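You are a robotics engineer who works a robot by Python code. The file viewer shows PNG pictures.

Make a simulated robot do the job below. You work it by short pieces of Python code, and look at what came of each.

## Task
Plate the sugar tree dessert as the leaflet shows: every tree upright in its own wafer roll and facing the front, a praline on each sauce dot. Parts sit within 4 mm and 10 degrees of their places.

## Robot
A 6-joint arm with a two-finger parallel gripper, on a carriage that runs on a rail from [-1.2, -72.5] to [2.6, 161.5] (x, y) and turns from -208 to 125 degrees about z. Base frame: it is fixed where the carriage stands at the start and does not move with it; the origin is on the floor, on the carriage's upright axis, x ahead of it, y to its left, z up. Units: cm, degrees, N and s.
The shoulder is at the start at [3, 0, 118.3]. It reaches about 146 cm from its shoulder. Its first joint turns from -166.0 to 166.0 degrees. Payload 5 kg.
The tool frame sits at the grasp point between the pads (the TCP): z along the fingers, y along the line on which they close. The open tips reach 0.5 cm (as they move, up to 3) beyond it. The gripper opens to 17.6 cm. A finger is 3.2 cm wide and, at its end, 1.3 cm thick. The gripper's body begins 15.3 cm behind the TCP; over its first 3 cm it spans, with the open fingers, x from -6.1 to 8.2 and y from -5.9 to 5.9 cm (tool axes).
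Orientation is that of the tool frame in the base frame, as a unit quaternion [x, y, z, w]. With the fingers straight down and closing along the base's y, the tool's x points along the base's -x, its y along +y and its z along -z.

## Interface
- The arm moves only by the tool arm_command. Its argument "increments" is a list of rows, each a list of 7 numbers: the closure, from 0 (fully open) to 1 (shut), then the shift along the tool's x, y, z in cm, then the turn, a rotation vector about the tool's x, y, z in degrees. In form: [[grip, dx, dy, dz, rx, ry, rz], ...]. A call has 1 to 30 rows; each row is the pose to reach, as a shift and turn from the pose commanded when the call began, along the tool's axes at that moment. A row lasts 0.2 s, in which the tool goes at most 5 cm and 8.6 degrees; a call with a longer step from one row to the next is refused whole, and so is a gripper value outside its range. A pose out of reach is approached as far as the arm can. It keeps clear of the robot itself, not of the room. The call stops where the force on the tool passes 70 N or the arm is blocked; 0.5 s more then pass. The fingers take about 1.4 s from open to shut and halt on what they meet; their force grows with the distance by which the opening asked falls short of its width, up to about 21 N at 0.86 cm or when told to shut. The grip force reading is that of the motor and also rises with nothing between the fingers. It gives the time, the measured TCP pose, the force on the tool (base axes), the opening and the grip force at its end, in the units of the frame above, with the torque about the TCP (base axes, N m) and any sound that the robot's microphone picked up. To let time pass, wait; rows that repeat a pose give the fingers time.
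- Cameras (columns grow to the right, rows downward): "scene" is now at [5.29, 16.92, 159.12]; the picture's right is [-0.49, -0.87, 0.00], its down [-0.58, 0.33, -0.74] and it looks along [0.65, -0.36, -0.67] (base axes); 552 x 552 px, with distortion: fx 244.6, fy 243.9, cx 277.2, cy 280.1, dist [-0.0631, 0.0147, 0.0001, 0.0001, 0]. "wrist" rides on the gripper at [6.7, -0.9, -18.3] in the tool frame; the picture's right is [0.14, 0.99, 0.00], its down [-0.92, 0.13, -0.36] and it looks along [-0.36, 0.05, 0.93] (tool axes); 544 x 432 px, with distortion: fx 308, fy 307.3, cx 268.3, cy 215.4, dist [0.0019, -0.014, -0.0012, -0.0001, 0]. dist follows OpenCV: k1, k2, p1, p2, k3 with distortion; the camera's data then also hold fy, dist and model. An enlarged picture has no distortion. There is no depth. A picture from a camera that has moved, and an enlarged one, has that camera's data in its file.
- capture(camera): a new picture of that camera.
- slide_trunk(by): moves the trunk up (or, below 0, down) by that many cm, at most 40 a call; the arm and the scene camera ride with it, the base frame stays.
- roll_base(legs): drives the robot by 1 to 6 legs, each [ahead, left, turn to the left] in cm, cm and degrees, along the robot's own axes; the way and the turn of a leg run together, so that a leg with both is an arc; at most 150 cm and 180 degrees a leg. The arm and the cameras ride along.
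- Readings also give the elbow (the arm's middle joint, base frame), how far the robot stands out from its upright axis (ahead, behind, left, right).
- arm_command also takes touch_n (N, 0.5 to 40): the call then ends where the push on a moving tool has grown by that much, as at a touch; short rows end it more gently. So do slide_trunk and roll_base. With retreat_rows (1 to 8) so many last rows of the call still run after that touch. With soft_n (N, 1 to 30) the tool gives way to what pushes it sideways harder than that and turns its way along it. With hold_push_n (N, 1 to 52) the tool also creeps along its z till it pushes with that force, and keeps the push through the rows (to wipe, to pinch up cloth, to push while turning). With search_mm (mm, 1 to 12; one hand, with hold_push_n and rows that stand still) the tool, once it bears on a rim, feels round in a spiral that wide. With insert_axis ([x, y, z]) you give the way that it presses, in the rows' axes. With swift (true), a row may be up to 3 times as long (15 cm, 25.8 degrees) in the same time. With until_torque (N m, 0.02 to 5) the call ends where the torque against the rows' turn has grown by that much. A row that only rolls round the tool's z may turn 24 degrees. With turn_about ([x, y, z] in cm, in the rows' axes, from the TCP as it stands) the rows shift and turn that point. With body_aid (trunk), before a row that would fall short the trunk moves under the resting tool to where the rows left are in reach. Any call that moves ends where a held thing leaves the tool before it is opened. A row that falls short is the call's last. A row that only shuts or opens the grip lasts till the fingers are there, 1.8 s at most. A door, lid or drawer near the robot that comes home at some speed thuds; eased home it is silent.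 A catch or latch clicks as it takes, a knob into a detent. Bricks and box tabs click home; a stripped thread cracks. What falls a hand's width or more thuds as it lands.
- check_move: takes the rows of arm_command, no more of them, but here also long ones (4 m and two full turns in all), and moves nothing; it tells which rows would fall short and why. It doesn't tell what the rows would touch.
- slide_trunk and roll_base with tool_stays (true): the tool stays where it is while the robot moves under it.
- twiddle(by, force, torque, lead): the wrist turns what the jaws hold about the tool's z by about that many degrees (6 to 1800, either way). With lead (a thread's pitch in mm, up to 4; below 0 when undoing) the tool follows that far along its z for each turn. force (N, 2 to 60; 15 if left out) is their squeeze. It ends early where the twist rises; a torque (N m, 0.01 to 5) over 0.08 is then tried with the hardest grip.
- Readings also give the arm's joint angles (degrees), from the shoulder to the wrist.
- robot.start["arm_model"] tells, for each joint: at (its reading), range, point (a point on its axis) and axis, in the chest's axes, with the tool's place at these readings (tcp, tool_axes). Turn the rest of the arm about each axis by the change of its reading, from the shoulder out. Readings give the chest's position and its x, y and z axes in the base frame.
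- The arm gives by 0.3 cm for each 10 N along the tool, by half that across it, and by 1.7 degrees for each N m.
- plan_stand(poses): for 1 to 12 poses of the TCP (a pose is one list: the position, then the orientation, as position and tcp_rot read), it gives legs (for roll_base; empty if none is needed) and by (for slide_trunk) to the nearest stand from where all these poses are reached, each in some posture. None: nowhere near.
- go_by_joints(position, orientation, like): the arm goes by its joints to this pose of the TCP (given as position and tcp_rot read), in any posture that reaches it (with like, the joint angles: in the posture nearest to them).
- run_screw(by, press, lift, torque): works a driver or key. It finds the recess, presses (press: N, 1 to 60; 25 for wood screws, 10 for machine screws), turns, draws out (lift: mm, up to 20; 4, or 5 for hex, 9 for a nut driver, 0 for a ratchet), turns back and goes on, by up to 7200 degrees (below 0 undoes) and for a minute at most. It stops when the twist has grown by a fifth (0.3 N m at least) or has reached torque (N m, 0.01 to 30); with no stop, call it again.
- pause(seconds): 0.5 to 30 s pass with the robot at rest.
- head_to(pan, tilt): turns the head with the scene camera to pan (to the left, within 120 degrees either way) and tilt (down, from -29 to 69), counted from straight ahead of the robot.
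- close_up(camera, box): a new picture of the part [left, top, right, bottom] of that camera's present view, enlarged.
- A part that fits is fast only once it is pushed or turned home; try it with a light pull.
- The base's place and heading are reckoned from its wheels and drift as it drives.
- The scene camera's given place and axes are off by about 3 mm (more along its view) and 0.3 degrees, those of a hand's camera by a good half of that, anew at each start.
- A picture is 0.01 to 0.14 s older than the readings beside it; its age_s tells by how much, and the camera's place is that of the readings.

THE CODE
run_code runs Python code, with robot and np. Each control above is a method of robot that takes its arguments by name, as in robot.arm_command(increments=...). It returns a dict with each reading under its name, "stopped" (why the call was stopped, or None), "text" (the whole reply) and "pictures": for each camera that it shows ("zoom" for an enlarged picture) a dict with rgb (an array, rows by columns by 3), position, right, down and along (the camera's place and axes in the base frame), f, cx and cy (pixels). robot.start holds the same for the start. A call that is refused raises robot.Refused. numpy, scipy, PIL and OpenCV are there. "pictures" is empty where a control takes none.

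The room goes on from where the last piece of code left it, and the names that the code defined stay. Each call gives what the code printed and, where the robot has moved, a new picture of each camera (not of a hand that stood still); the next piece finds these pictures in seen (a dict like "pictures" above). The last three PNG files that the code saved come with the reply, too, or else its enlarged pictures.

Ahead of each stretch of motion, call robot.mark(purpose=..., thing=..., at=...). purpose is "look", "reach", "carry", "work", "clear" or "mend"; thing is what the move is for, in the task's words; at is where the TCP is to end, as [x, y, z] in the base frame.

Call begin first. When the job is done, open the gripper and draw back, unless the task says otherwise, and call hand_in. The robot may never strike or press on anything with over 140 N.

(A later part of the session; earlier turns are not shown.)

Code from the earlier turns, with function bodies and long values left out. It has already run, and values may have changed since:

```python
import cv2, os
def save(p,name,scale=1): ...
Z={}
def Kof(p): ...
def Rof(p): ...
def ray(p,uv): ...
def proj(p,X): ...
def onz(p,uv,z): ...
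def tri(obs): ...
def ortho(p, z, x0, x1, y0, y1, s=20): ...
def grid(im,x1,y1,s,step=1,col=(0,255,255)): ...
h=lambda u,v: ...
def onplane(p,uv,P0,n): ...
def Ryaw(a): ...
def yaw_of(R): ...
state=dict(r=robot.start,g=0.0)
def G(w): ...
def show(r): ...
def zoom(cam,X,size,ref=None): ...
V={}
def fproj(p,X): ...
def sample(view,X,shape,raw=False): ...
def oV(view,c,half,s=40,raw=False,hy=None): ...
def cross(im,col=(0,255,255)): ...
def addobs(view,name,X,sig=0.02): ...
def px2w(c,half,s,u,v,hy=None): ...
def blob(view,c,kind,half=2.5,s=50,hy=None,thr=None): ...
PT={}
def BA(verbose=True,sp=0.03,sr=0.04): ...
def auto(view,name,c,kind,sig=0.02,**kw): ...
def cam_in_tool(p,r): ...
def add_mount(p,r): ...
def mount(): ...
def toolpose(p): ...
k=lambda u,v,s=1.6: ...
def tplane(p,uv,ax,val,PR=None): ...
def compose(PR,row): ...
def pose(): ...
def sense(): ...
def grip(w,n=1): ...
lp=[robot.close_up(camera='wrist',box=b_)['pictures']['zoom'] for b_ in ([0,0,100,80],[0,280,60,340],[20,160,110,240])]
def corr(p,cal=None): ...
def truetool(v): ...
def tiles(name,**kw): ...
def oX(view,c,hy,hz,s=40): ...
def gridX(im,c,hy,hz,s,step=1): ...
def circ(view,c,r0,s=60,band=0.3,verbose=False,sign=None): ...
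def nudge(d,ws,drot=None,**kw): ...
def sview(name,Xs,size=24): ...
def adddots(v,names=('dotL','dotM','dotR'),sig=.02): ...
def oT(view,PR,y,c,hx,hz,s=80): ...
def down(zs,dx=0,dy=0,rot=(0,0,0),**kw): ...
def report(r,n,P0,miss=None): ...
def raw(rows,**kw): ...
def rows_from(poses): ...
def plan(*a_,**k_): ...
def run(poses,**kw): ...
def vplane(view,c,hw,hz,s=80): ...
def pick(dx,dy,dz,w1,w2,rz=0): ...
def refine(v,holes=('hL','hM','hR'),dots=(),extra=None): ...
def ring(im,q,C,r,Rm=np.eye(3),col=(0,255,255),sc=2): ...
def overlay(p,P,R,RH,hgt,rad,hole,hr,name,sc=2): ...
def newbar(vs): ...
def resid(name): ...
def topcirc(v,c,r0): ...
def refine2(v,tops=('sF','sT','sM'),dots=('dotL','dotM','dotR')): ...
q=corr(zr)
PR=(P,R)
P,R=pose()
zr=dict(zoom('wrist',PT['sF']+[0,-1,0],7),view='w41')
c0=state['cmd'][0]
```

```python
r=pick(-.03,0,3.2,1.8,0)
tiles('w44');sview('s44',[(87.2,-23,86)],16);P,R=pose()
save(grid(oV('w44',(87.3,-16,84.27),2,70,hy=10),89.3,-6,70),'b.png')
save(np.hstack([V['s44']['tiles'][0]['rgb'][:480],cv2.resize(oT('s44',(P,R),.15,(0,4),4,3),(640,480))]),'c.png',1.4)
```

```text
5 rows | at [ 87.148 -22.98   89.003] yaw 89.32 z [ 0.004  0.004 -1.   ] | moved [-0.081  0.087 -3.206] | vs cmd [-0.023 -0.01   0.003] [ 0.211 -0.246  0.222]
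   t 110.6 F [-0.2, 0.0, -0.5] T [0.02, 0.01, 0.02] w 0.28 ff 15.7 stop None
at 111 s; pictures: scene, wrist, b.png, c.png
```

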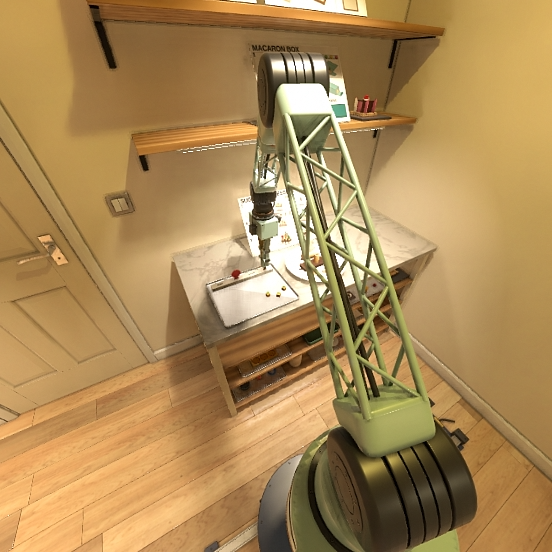

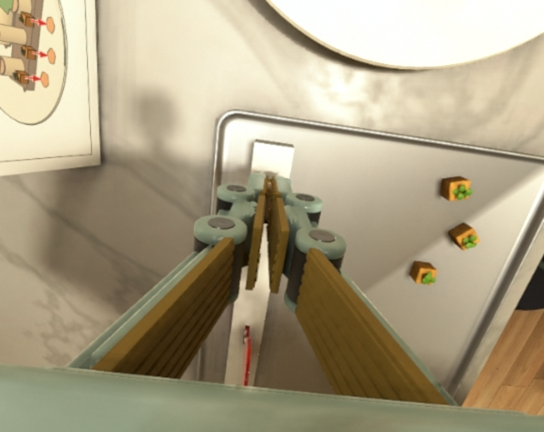

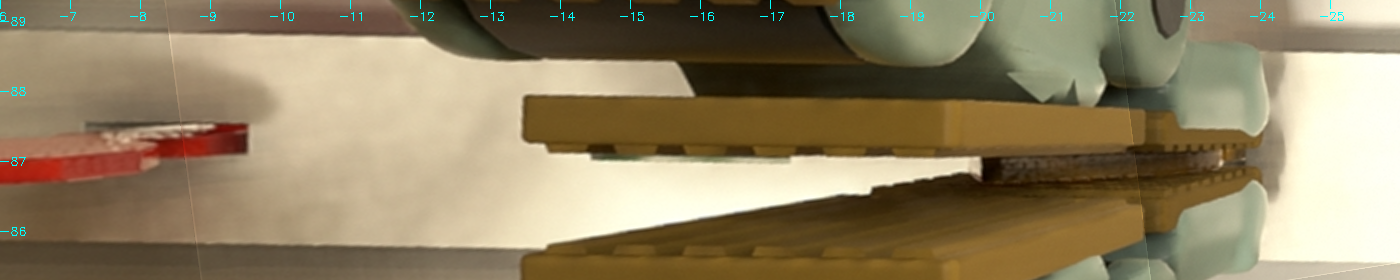

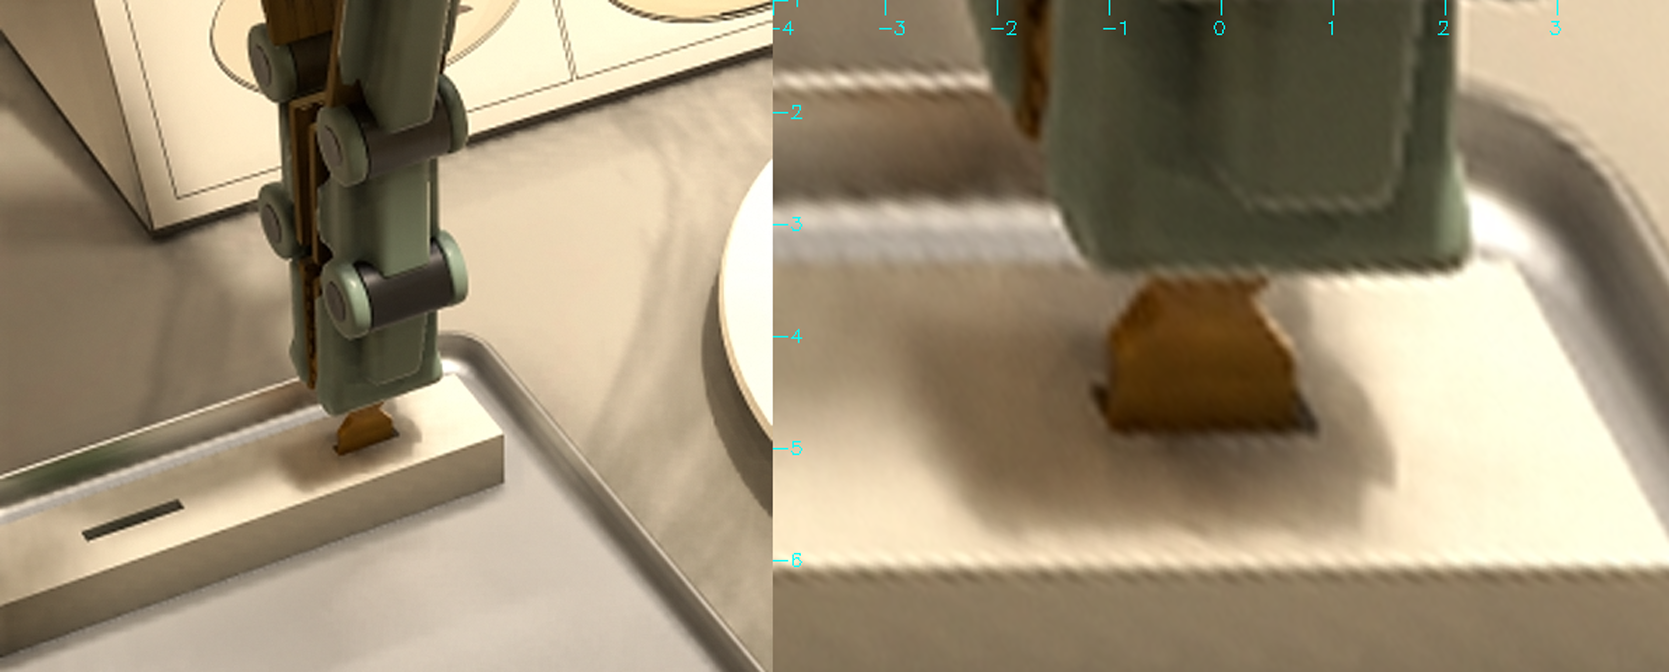

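```python
Rt=Ryaw(90.3);TH=np.array([-.1,0,6.25]);T=PT['sT']+[0,0,.8]-Rt@TH;print(T)
robot.mark(purpose='carry',thing='yellow sugar tree',at=list(map(float,T-[0,0,2.3])))
c0=state['cmd'][0]
r=run(plan([(c0[0],c0[1],94.5),(80,-36,98),(T[0],T[1],98.2),T],Rend=Rt,rspan=(.2,.8),blend=2.6,acc=1.0))
tiles('w45');sview('s45',[(79.4,-48,89),(75,-47.6,83)],16)
refine2('w45',('sM',));adddots('s45',sig=.025)
BA(False,sp=0.06,sr=0.06);P,R=truetool('w45');print(P,R[:,2],yaw_of(R),state['cmd'][0]);print('slot in tool',(PT['sT']-P)@R)
zr=dict(zoom('wrist',PT['sT']+[0,-1,0],6),view='w45');save(zr,'b.png',2)
save(oT('s45',(P,R),.15,(0,5.5),4,3,120),'a.png');save(V['s45']['tiles'][0],'c.png',1.5)
```

```text
[ 79.575 -47.685  96.162]
13 rows | at [ 79.581 -47.95   95.997] yaw 90.42 z [-0.002  0.002 -1.   ] | moved [ -7.567 -24.969   6.994] | vs cmd [ 0.006 -0.265 -0.164] [0.115 0.125 0.118]
   t 113.6 F [0.6, -0.1, 0.2] T [0.03, 0.06, -0.01] w 0.28 ff 15.5 stop None
skip w45 sM {'X': array([ 79.425, -42.55 ,  87.892]), 'r': np.float64(1.3334562872197673), 'score': np.float64(49.727813720703125)}
skip w45 dotL 0.4068
[ 79.544 -47.944  96.016] [-0.003  0.002 -1.   ] 90.41690359910028 [ 79.575 -47.685  96.162]
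slot in tool [-0.346 -0.053  6.907]
at 114 s; pictures: scene, wrist, b.png, a.png, c.png
```

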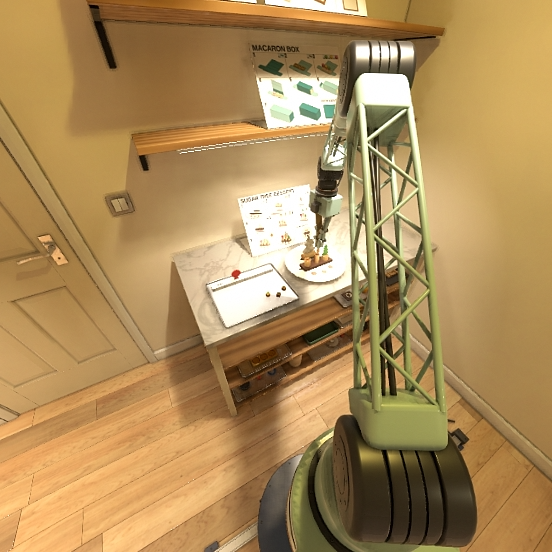

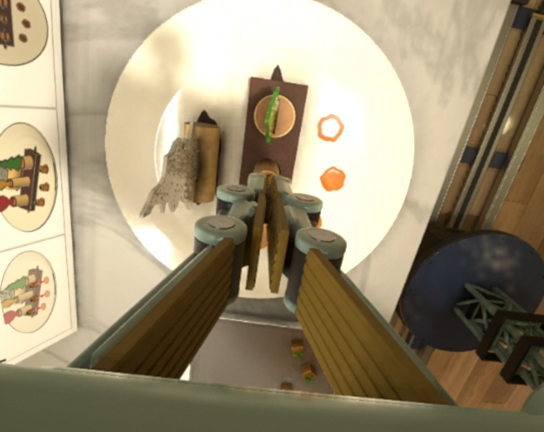

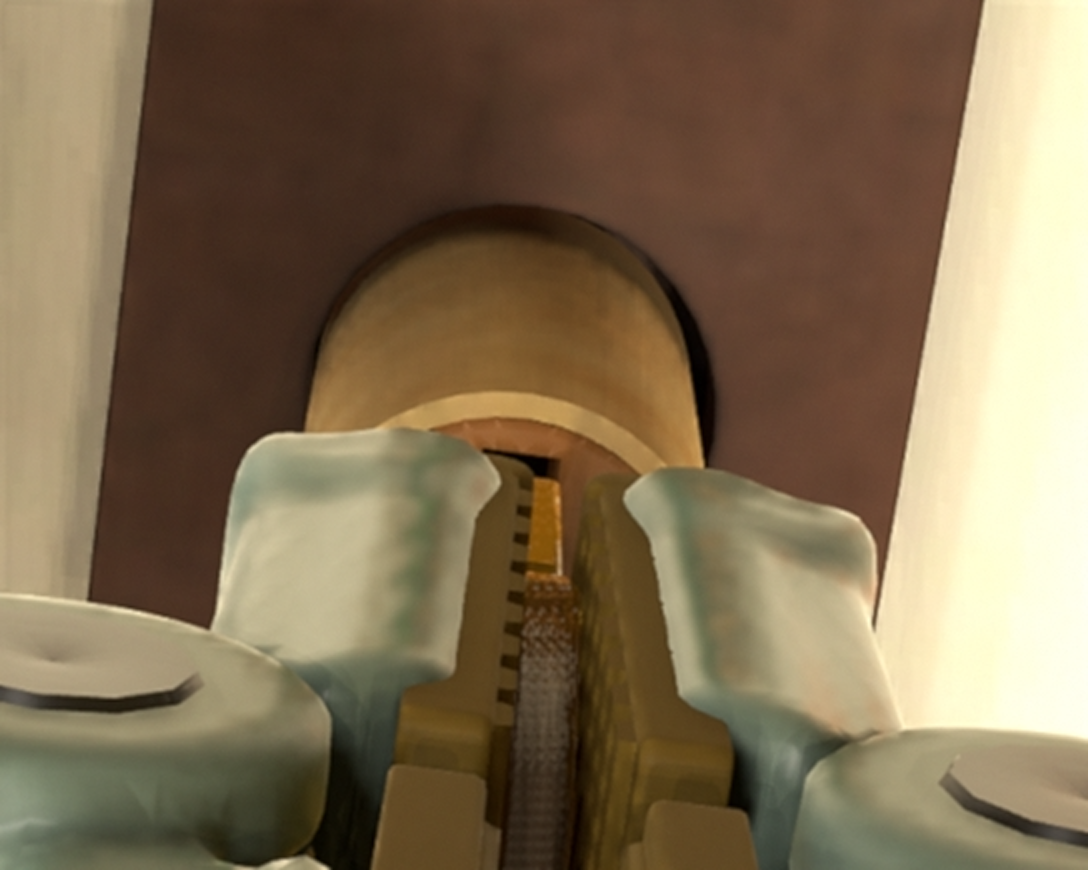

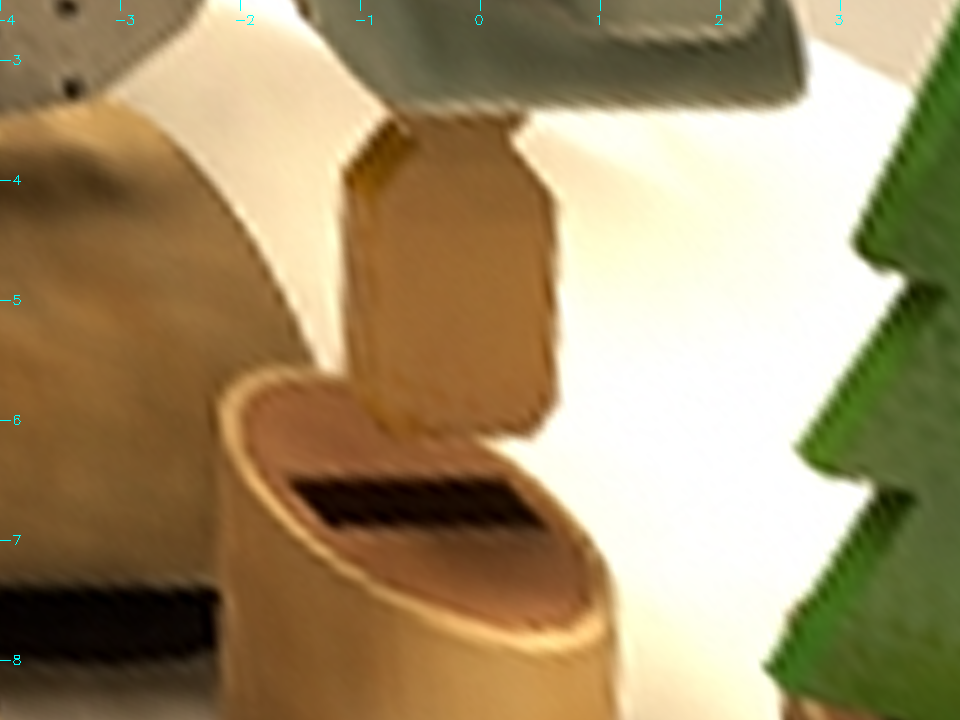

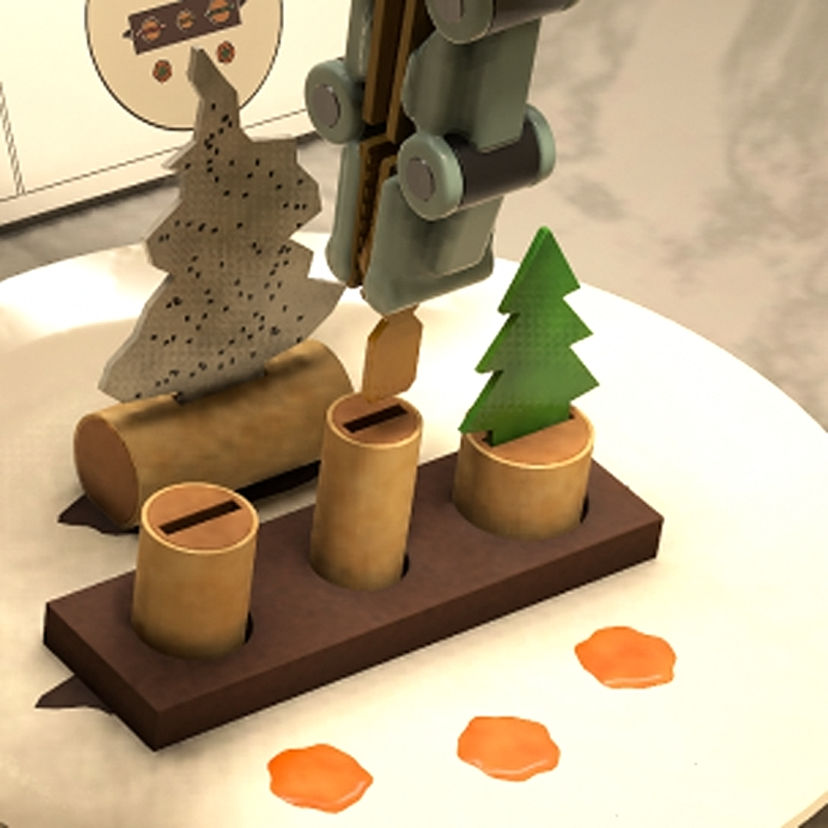

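```python
q=corr(zr);print('slot corners',tplane(q,[h(484,450),h(560,459)],2,6.907,(P,R)),'tab',tplane(q,[h(560,481)],2,5.9,(P,R)))
r=down([.15,.4,.62,.82,1.0,1.25,1.58,1.92,2.17,2.32,2.44],dx=-.01,dy=-.015,touch_n=2.5)
tiles('w46');sview('s46',[(79.4,-48,89),(75,-47.6,83)],16);P,R=pose()
zr=dict(zoom('wrist',PT['sT']+[0,-1,0],7),view='w46');save(zr,'b.png',2);save(V['s46']['tiles'][0],'c.png',1.5)
```

```text
slot corners [[ 0.553 -0.245  6.907]
 [ 0.56   0.178  6.907]] tab [[0.685 0.153 5.9  ]]
11 rows | at [ 79.464 -47.673  93.773] yaw 90.34 z [-0.001  0.004 -1.   ] | moved [-0.118  0.277 -2.225] | vs cmd [-0.126  0.002 -0.   ] [0.233 0.082 0.044]
   t 116.4 F [1.0, 0.0, 1.2] T [-0.01, 0.04, -0.02] w 0.28 ff 15.0 stop stopped in row 11: the force on the tool changed by as much as was asked; the commanded pose now lies on the row's line, as far along as the tool got
at 116 s; pictures: scene, wrist, b.png, c.png
```

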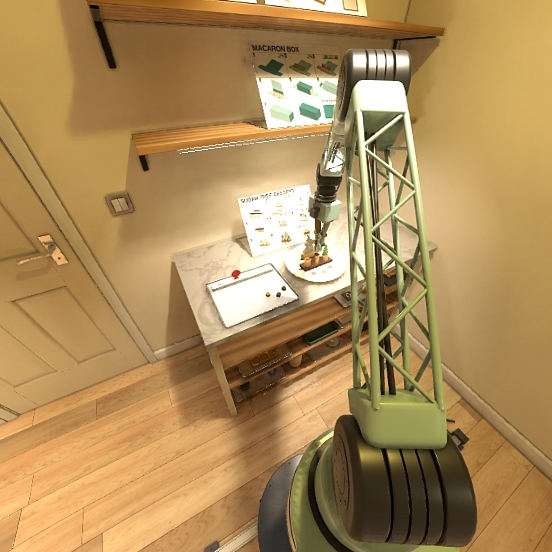

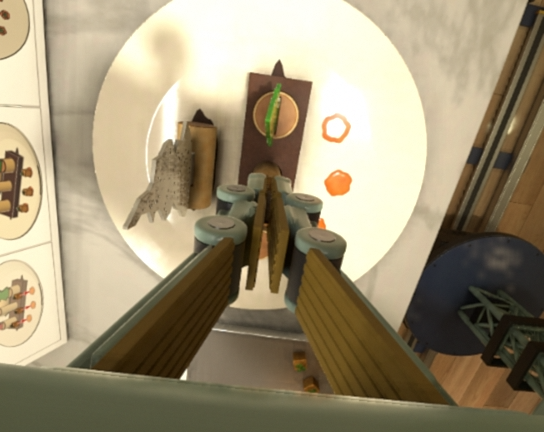

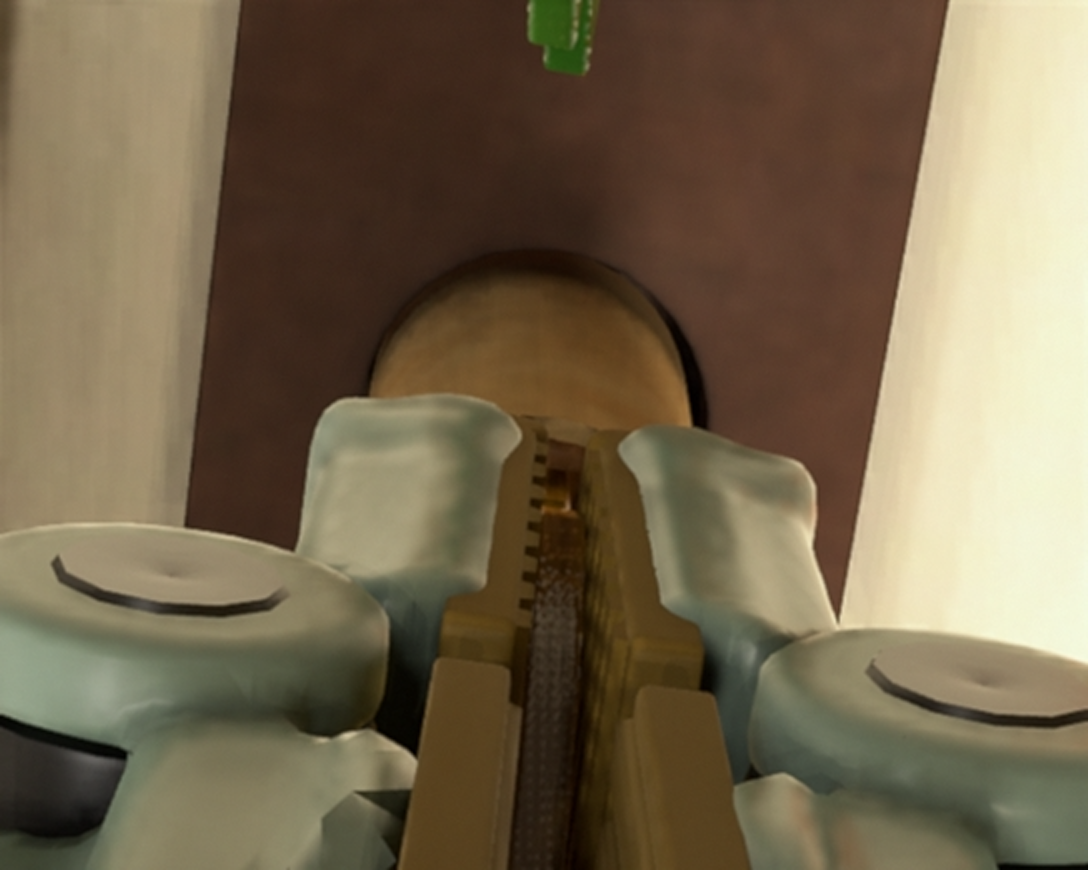

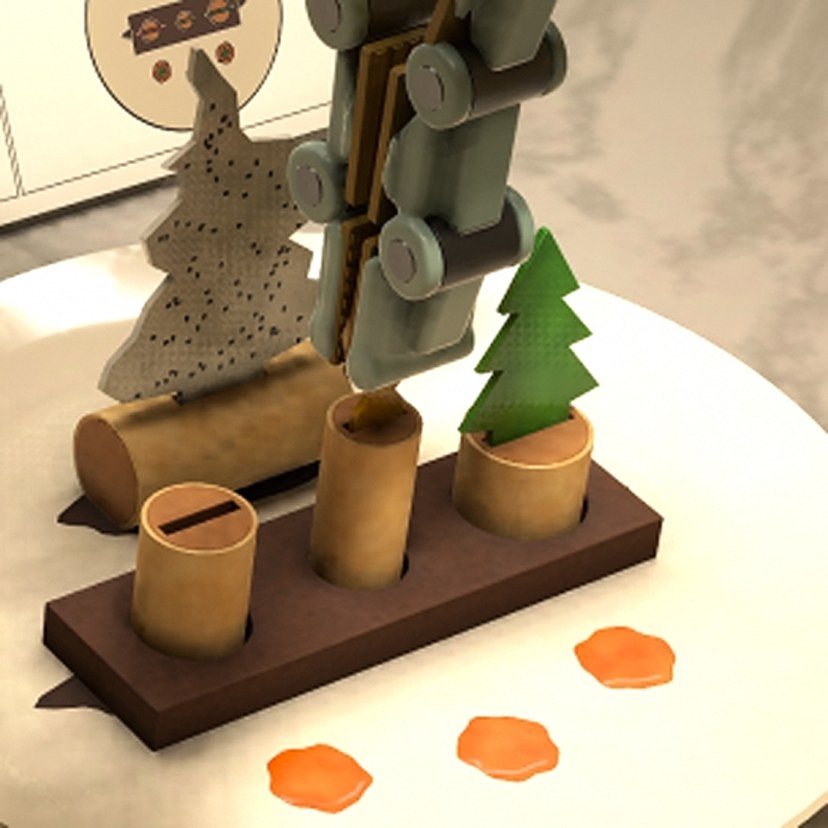

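```python
robot.mark(purpose='clear',thing='yellow sugar tree',at=[79.6,-47.7,99.4])
grip(2.0);c0=state['cmd'][0]
r=run(plan([(c0[0],c0[1],99.4)],v=2.6,acc=1.0))
tiles('w47');sview('s47',[(79.4,-48,89),(75,-47.6,83)],16)
save(V['s47']['tiles'][0],'c.png',1.5);save(zoom('wrist',PT['sT']+[0,0,1],12),'a.png',1.5)
robot.mark(purpose='reach',thing='red sugar tree',at=[87.4,-8.5,88.95])
r=run(plan([(80,-37,99.2),(87.38,-8.5,94.8),(87.38,-8.5,91.8)],yaw=89.1,w=2.9,blend=3,acc=1.1))
tiles('w48')
save(grid(oV('w48',(87.3,-10,84.27),2,70,hy=10),89.3,0,70),'b.png')
```

```text
grip | at [ 79.462 -47.676  93.774] yaw 90.35 | vs cmd [-0.128 -0.001  0.001] t 117.2 F [0.6, -0.6, 0.6] w 2.04 ff 0.1 stop None
5 rows | at [ 79.59  -47.543  99.353] yaw 90.36 z [ 0.003 -0.    -1.   ] | moved [0.128 0.133 5.579] | vs cmd [-0.     0.131 -0.047] [-0.006 -0.159  0.055]
   t 118.6 F [0.1, 0.3, 1.5] T [0.0, -0.03, -0.03] w 2.04 ff 0.1 stop None
14 rows | at [87.296 -8.603 91.891] yaw 89.22 z [ 0.003 -0.002 -1.   ] | moved [ 7.706 38.94  -7.461] | vs cmd [-0.084 -0.103  0.091] [-0.131 -0.171  0.118]
   t 122.1 F [0.6, 0.4, 0.0] T [-0.03, 0.01, 0.0] w 2.89 ff 0.1 stop None
at 122 s; pictures: scene, wrist, c.png, a.png, b.png
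```

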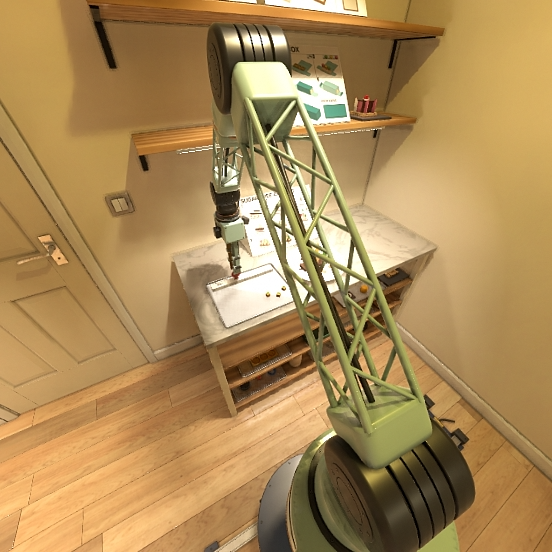

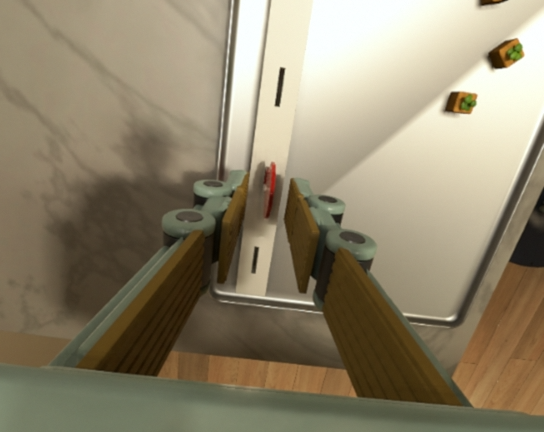

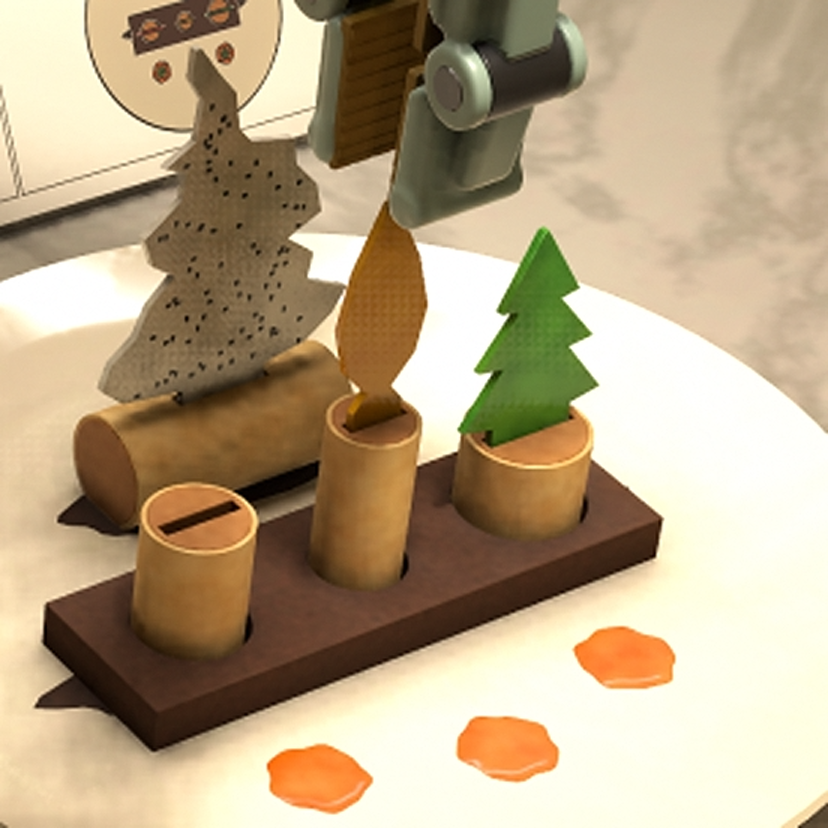

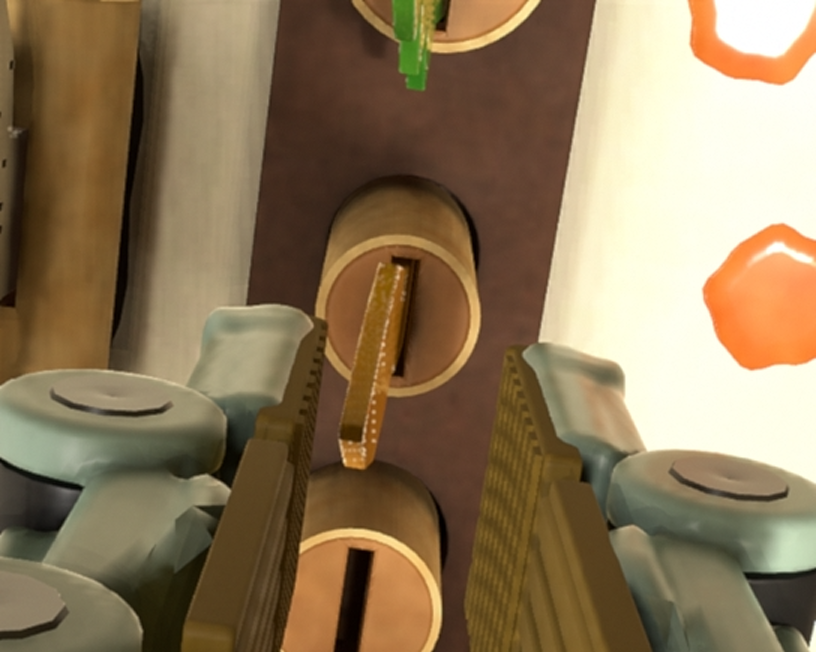

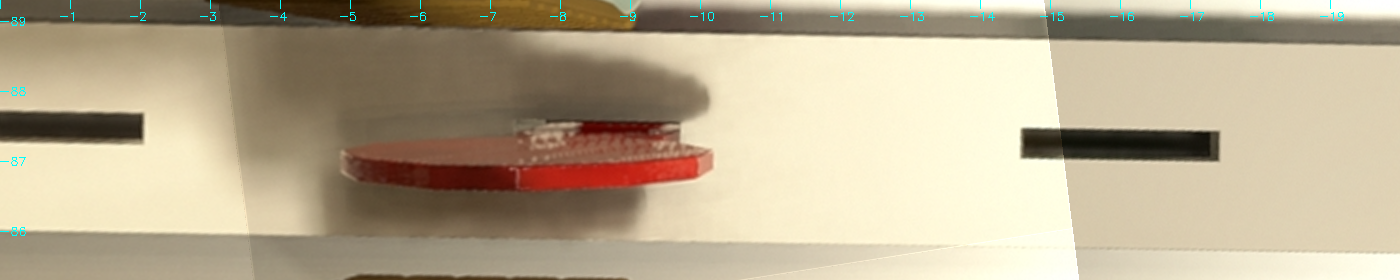

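```python
r=pick(0,-.01,2.85,1.9,0)
tiles('w49');sview('s49',[(87.4,-8.5,86)],16);P,R=pose()
save(grid(oV('w49',(87.3,-10,84.27),2,70,hy=10),89.3,0,70),'b.png')
save(np.hstack([V['s49']['tiles'][0]['rgb'][:480],cv2.resize(oT('s49',(P,R),.15,(0,4),4,3),(640,480))]),'c.png',1.4)
```

```text
5 rows | at [87.413 -8.486 89.121] yaw 89.13 z [-0.002 -0.001 -1.   ] | moved [ 0.117  0.118 -2.77 ] | vs cmd [0.023 0.014 0.171] [-0.085  0.091  0.026]
   t 123.6 F [-0.5, 0.6, 1.2] T [-0.01, -0.02, -0.01] w 0.27 ff 15.5 stop None
at 124 s; pictures: scene, wrist, b.png, c.png
```

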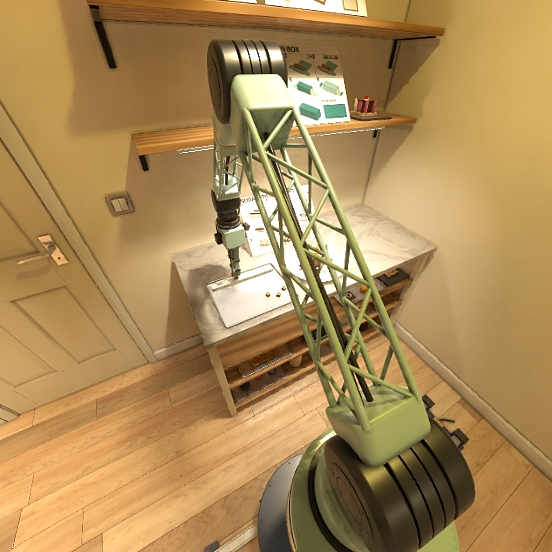

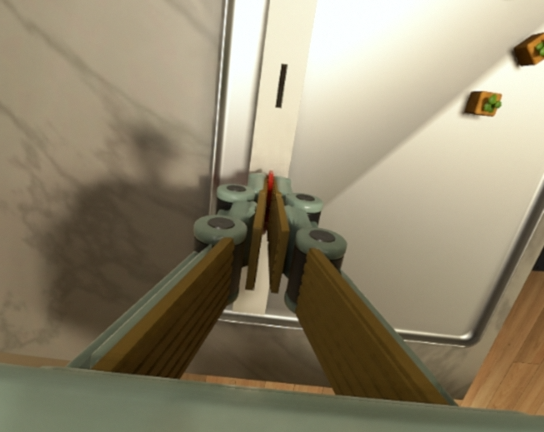

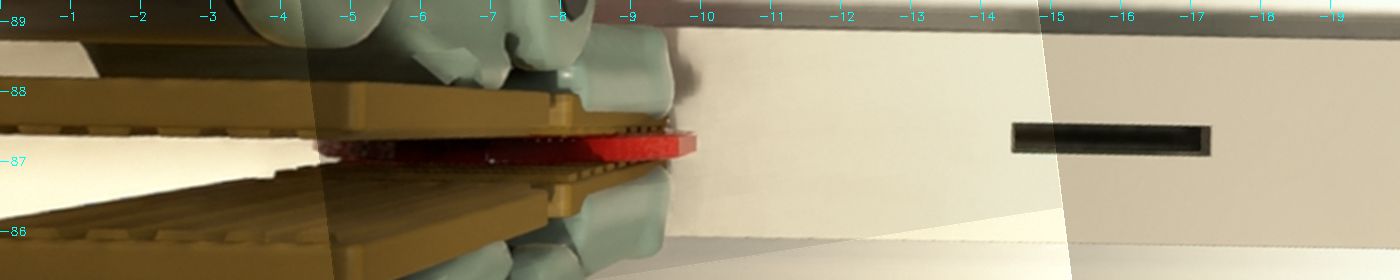

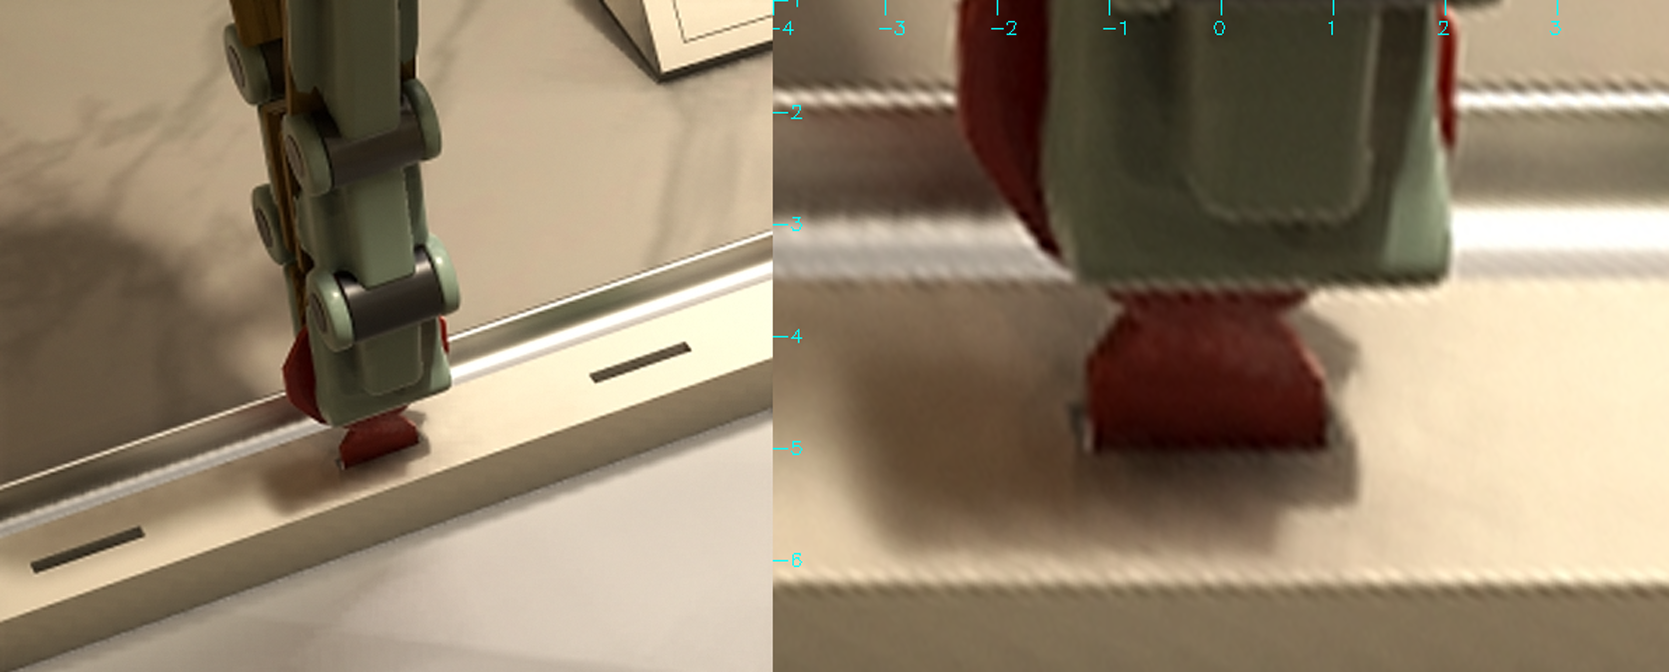

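```python
Rt=Ryaw(90.1);TH=np.array([-.07,0,6.3]);T=PT['sM']+[0,0,.8]-Rt@TH;print(T)
robot.mark(purpose='carry',thing='red sugar tree',at=list(map(float,T-[0,0,2.3])))
c0=state['cmd'][0]
r=run(plan([(c0[0],c0[1],94.3),(80.3,-34,96.8),(T[0],T[1],97),T],Rend=Rt,rspan=(.2,.8),blend=2.6,acc=1.0))
tiles('w50');sview('s50',[(79.4,-45,89),(75,-47.6,83)],16)
refine2('w50',());adddots('s50',sig=.025)
BA(False,sp=0.06,sr=0.06);P,R=truetool('w50');print(P,R[:,2],yaw_of(R),state['cmd'][0]);print('slot in tool',(PT['sM']-P)@R)
zr=dict(zoom('wrist',PT['sM']+[0,-1,0],6),view='w50');save(zr,'b.png',2)
save(oT('s50',(P,R),.15,(0,5.5),4,3,120),'a.png');save(V['s50']['tiles'][0],'c.png',1.5)
```

```text
[ 79.591 -42.26   94.99 ]
14 rows | at [ 79.349 -42.323  95.251] yaw 90.34 z [-0.     0.005 -1.   ] | moved [ -8.064 -33.837   6.131] | vs cmd [-0.242 -0.062  0.262] [0.272 0.001 0.245]
   t 126.8 F [0.5, 0.8, 0.0] T [0.0, 0.02, -0.03] w 0.27 ff 15.6 stop None
skip w50 dotM 5.0612
[ 79.404 -42.335  95.231] [ 0.     0.005 -1.   ] 90.34231142442428 [ 79.591 -42.26   94.99 ]
slot in tool [-0.107 -0.183  7.337]
at 127 s; pictures: scene, wrist, b.png, a.png, c.png
```

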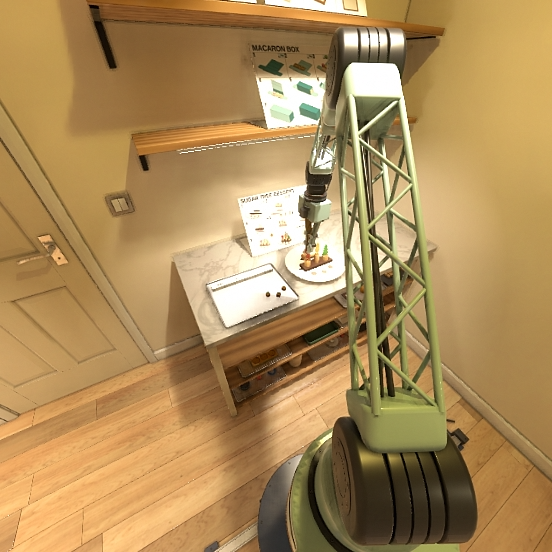

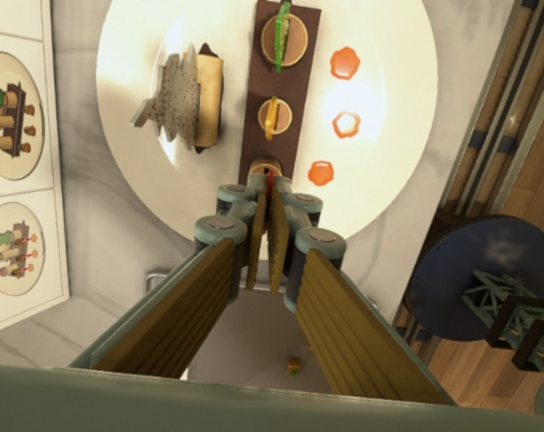

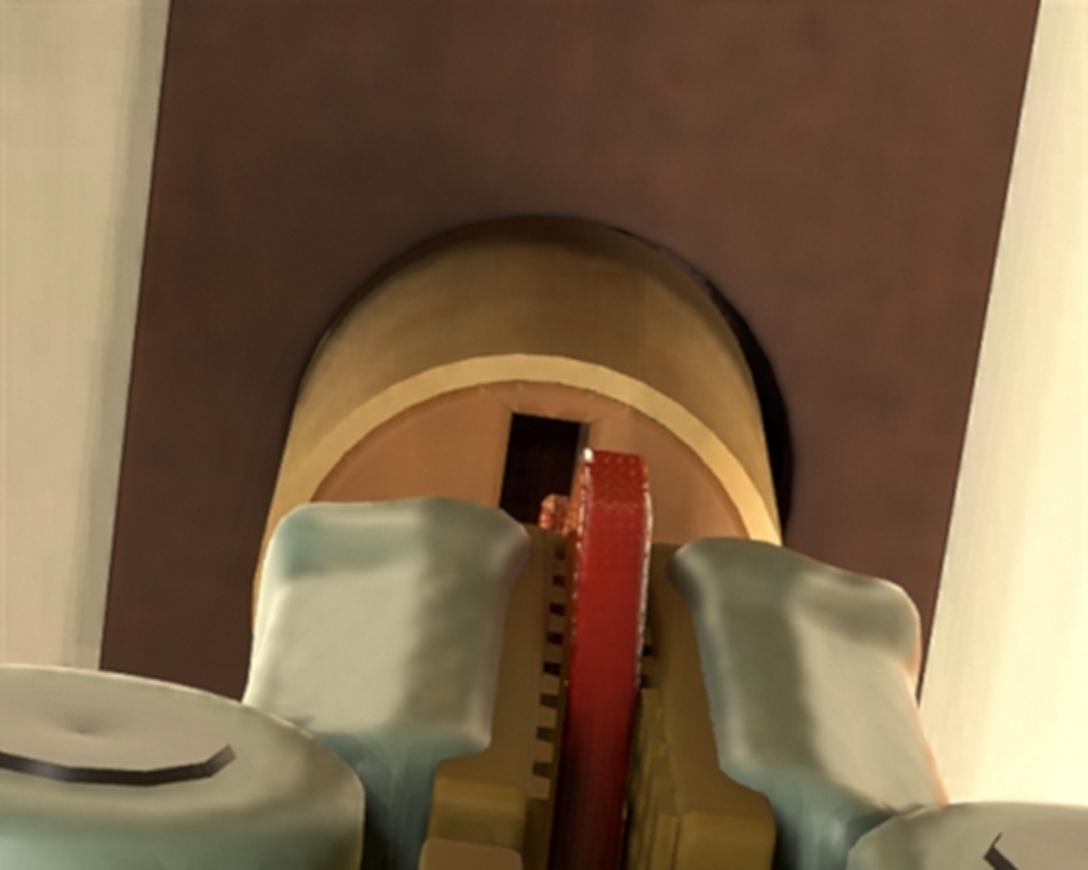

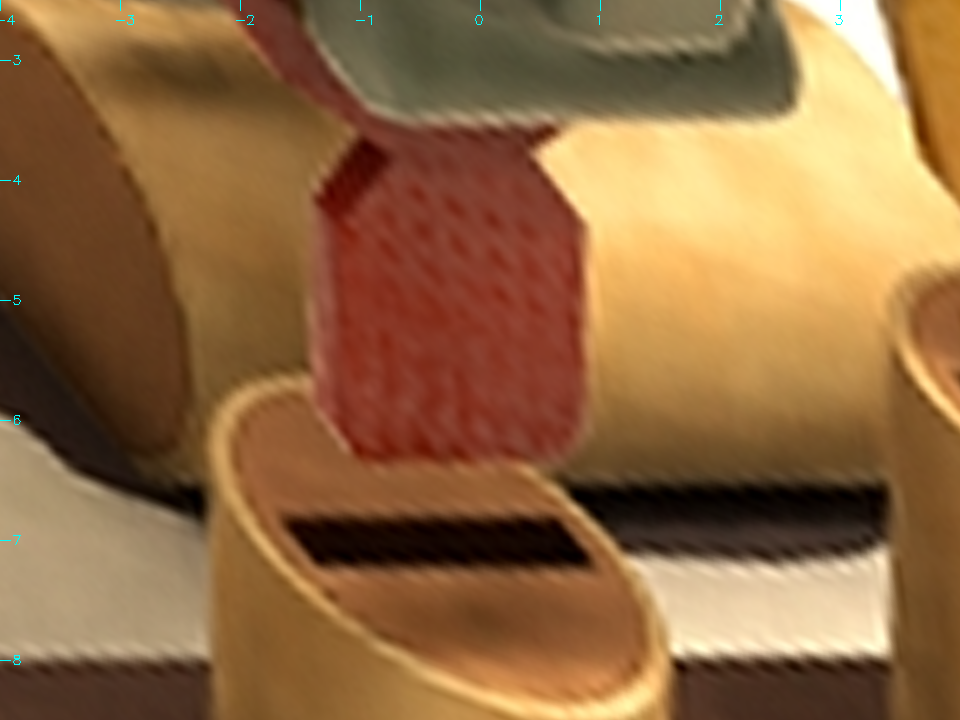

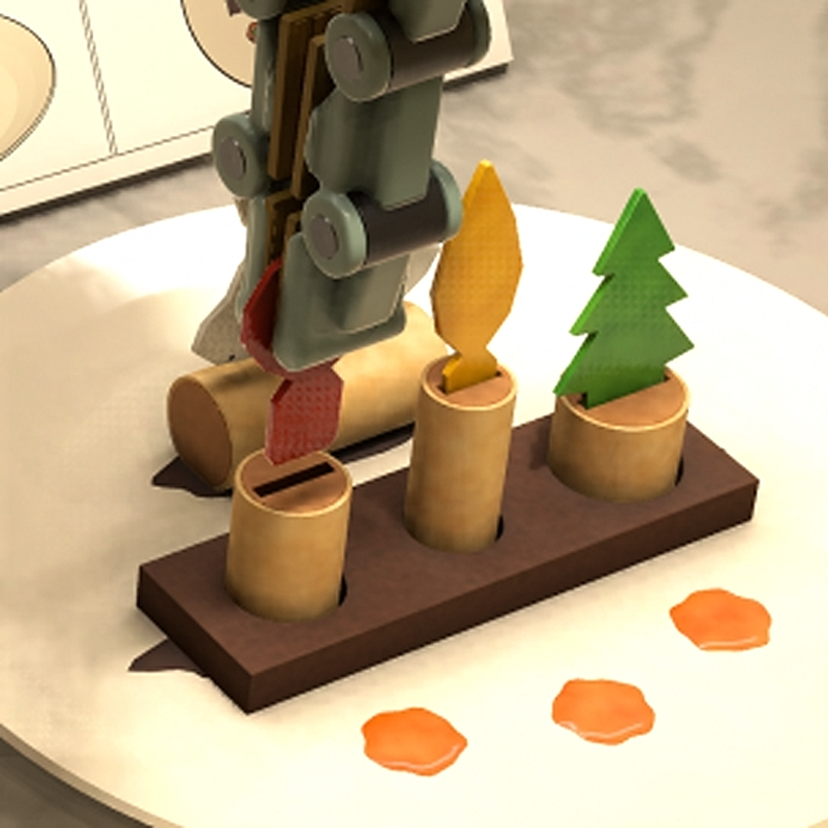

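```python
q=corr(zr);print('slot corners',tplane(q,[h(512,412),h(591,423)],2,7.337,(P,R)),'tab',tplane(q,[h(544,500)],2,6.1,(P,R)))
r=down([.12,.32,.52,.7,.88,1.1,1.45,1.85,2.12,2.28,2.42],dx=.02,dy=-.02,touch_n=2.5)
tiles('w51');sview('s51',[(79.4,-45,89),(75,-47.6,83)],16);P,R=pose()
zr=dict(zoom('wrist',PT['sM']+[0,-1,0],7),view='w51');save(zr,'b.png',2);save(V['s51']['tiles'][0],'c.png',1.5)
```

```text
slot corners [[ 1.034 -0.365  7.337]
 [ 1.033  0.072  7.337]] tab [[ 0.864 -0.16   6.1  ]]
11 rows | at [ 79.602 -42.418  92.644] yaw 90.30 z [-0.001  0.005 -1.   ] | moved [ 0.253 -0.096 -2.608] | vs cmd [-0.009 -0.138 -0.   ] [0.276 0.04  0.198]
   t 129.7 F [-0.9, 0.2, -0.2] T [0.02, 0.02, 0.03] w 0.27 ff 15.3 stop stopped in row 11: the force on the tool changed by as much as was asked; the commanded pose now lies on the row's line, as far along as the tool got
at 130 s; pictures: scene, wrist, b.png, c.png
```

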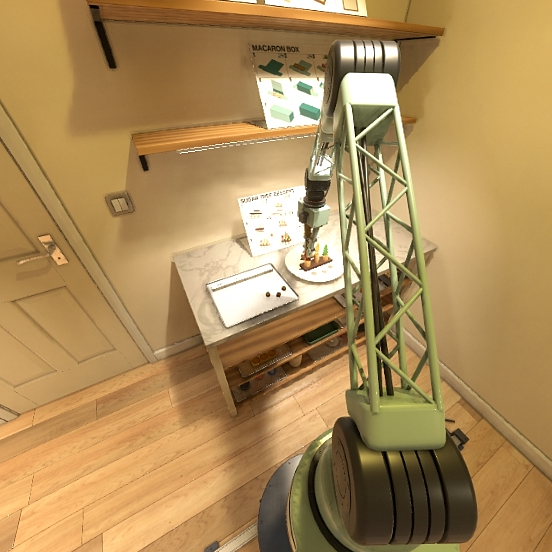

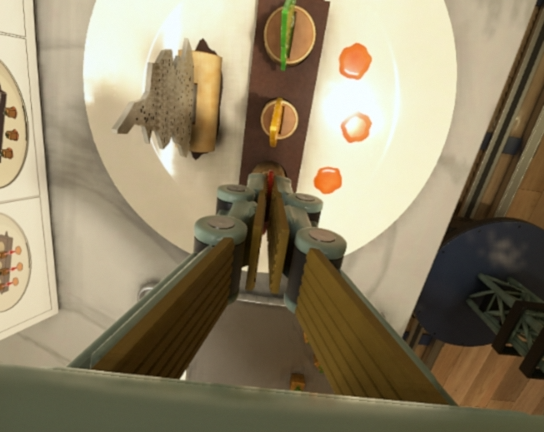

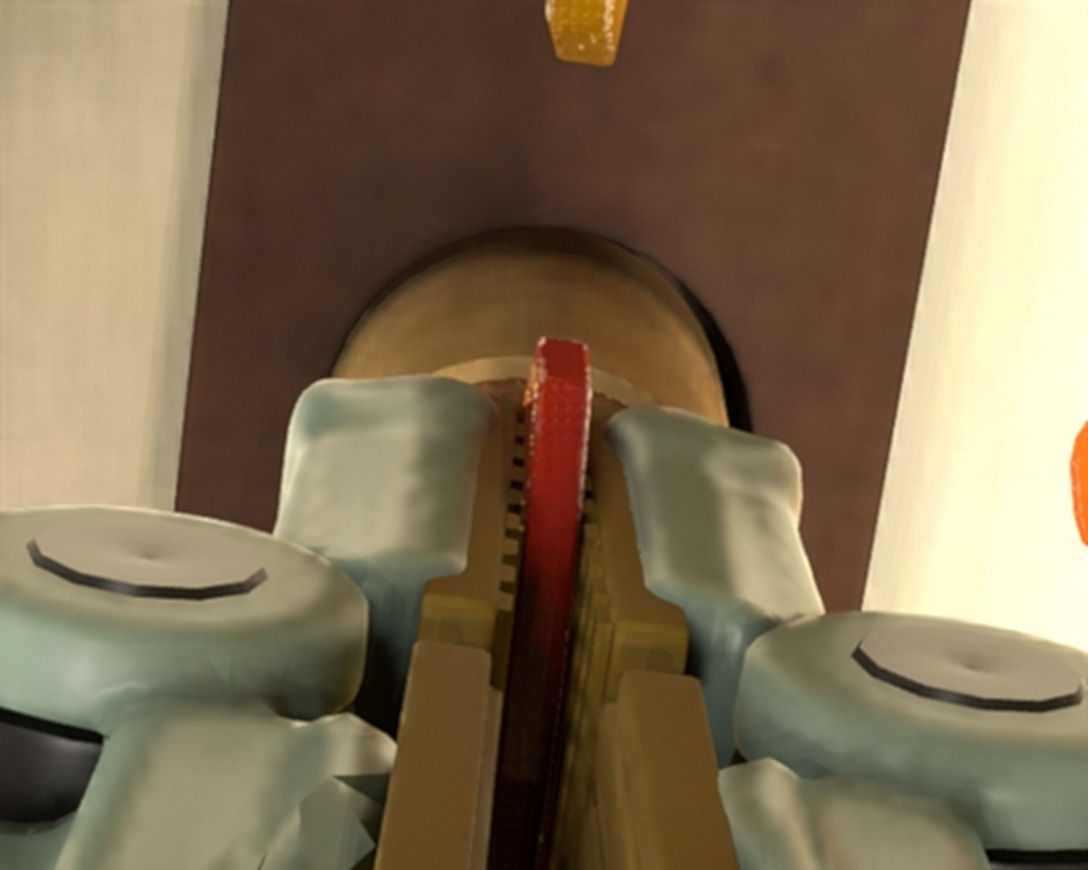

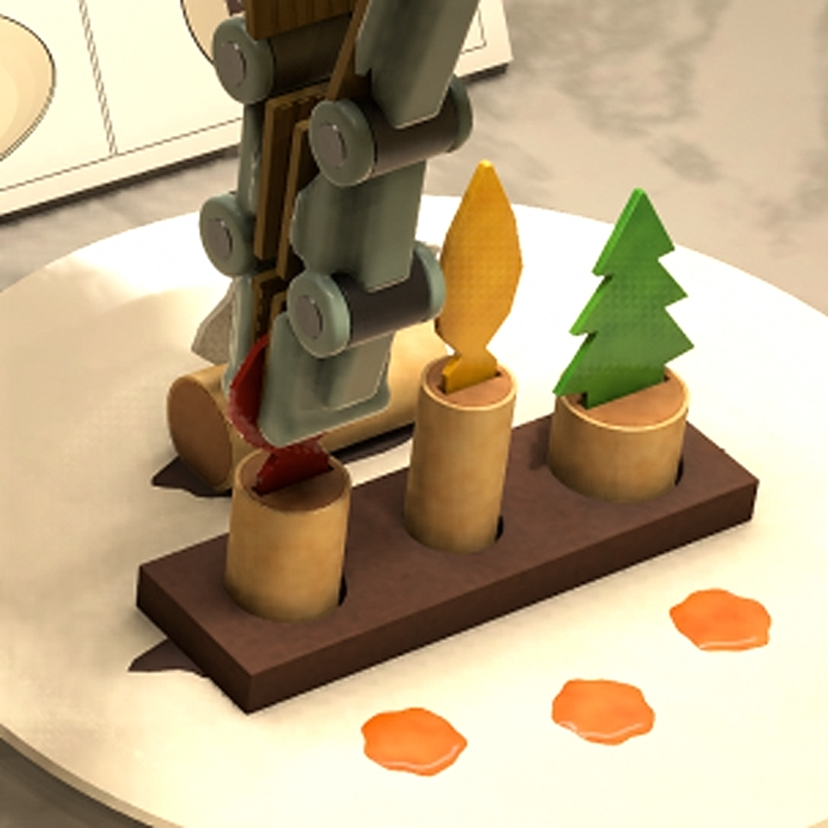

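```python
PRc=dict(A=(71.6,-16.3,84.0),B=(69.2,-20.3,84.0),C=(71.4,-24.2,84.0))
save(np.vstack([np.hstack([cross(oV(v,c,1.7,100)) for v in ('w32','w33','w1','w38','s0')]) for c in PRc.values()]),'a.png')
# leaflet plane: base line and top from the scene picture, then the plan view from the hand pictures
qs=corr(dict(Z['l4'],cam='scene',view='s0'));qw=corr(dict(Z['w3'],cam='wrist',view='w0'))
pa=[(373,728),(505,733),(620,655),(219,593),(704,450)];pb=[(833,411),(665,334),(480,365),(967,662),(258,581)]
LP=[]
for a_,b_ in zip(pa,pb):
    X,res=tri([(qs,((a_[0]+.5)/6-.5+275,(a_[1]+.5)/6-.5+170)),(qw,((b_[0]+.5)/7-.5+95,(b_[1]+.5)/7-.5+110))]);LP.append(X);print(X,res)
LP=np.array(LP);ex=LP[4]-LP[3];ex/=np.linalg.norm(ex);ey=(LP[3]+LP[4])/2-LP[1];ey-=ex*(ey@ex);ey/=np.linalg.norm(ey);print(ex,ey)
def leaf(v,c,hw,hh,s):
    Vv,U=np.meshgrid(hh-np.arange(int(2*hh*s))/s,-hw+np.arange(int(2*hw*s))/s,indexing='ij')
    return sample(V[v],c+U.reshape(-1,1)*ex+Vv.reshape(-1,1)*ey,U.shape)
V['lp']=dict(full=V['w5']['full'],tiles=[dict(z_,cam='wrist',view='w5') for z_ in lp])
save(np.vstack([leaf(v,LP[:3].mean(0),2.0,.6,350) for v in ('lp','w11','w13','w21')]),'b.png')
```

```text
[101.186 -56.122  85.296] [0.001 0.001]
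[100.999 -57.265  85.006] [0.001 0.001]
[101.096 -58.392  85.311] [0.007 0.007]
[101.868 -55.035  86.468] [0.005 0.005]
[101.777 -59.53   86.473] [0.013 0.013]
[-0.02  -1.     0.001] [ 0.491 -0.009  0.871]
at 130 s; pictures: a.png, b.png
```

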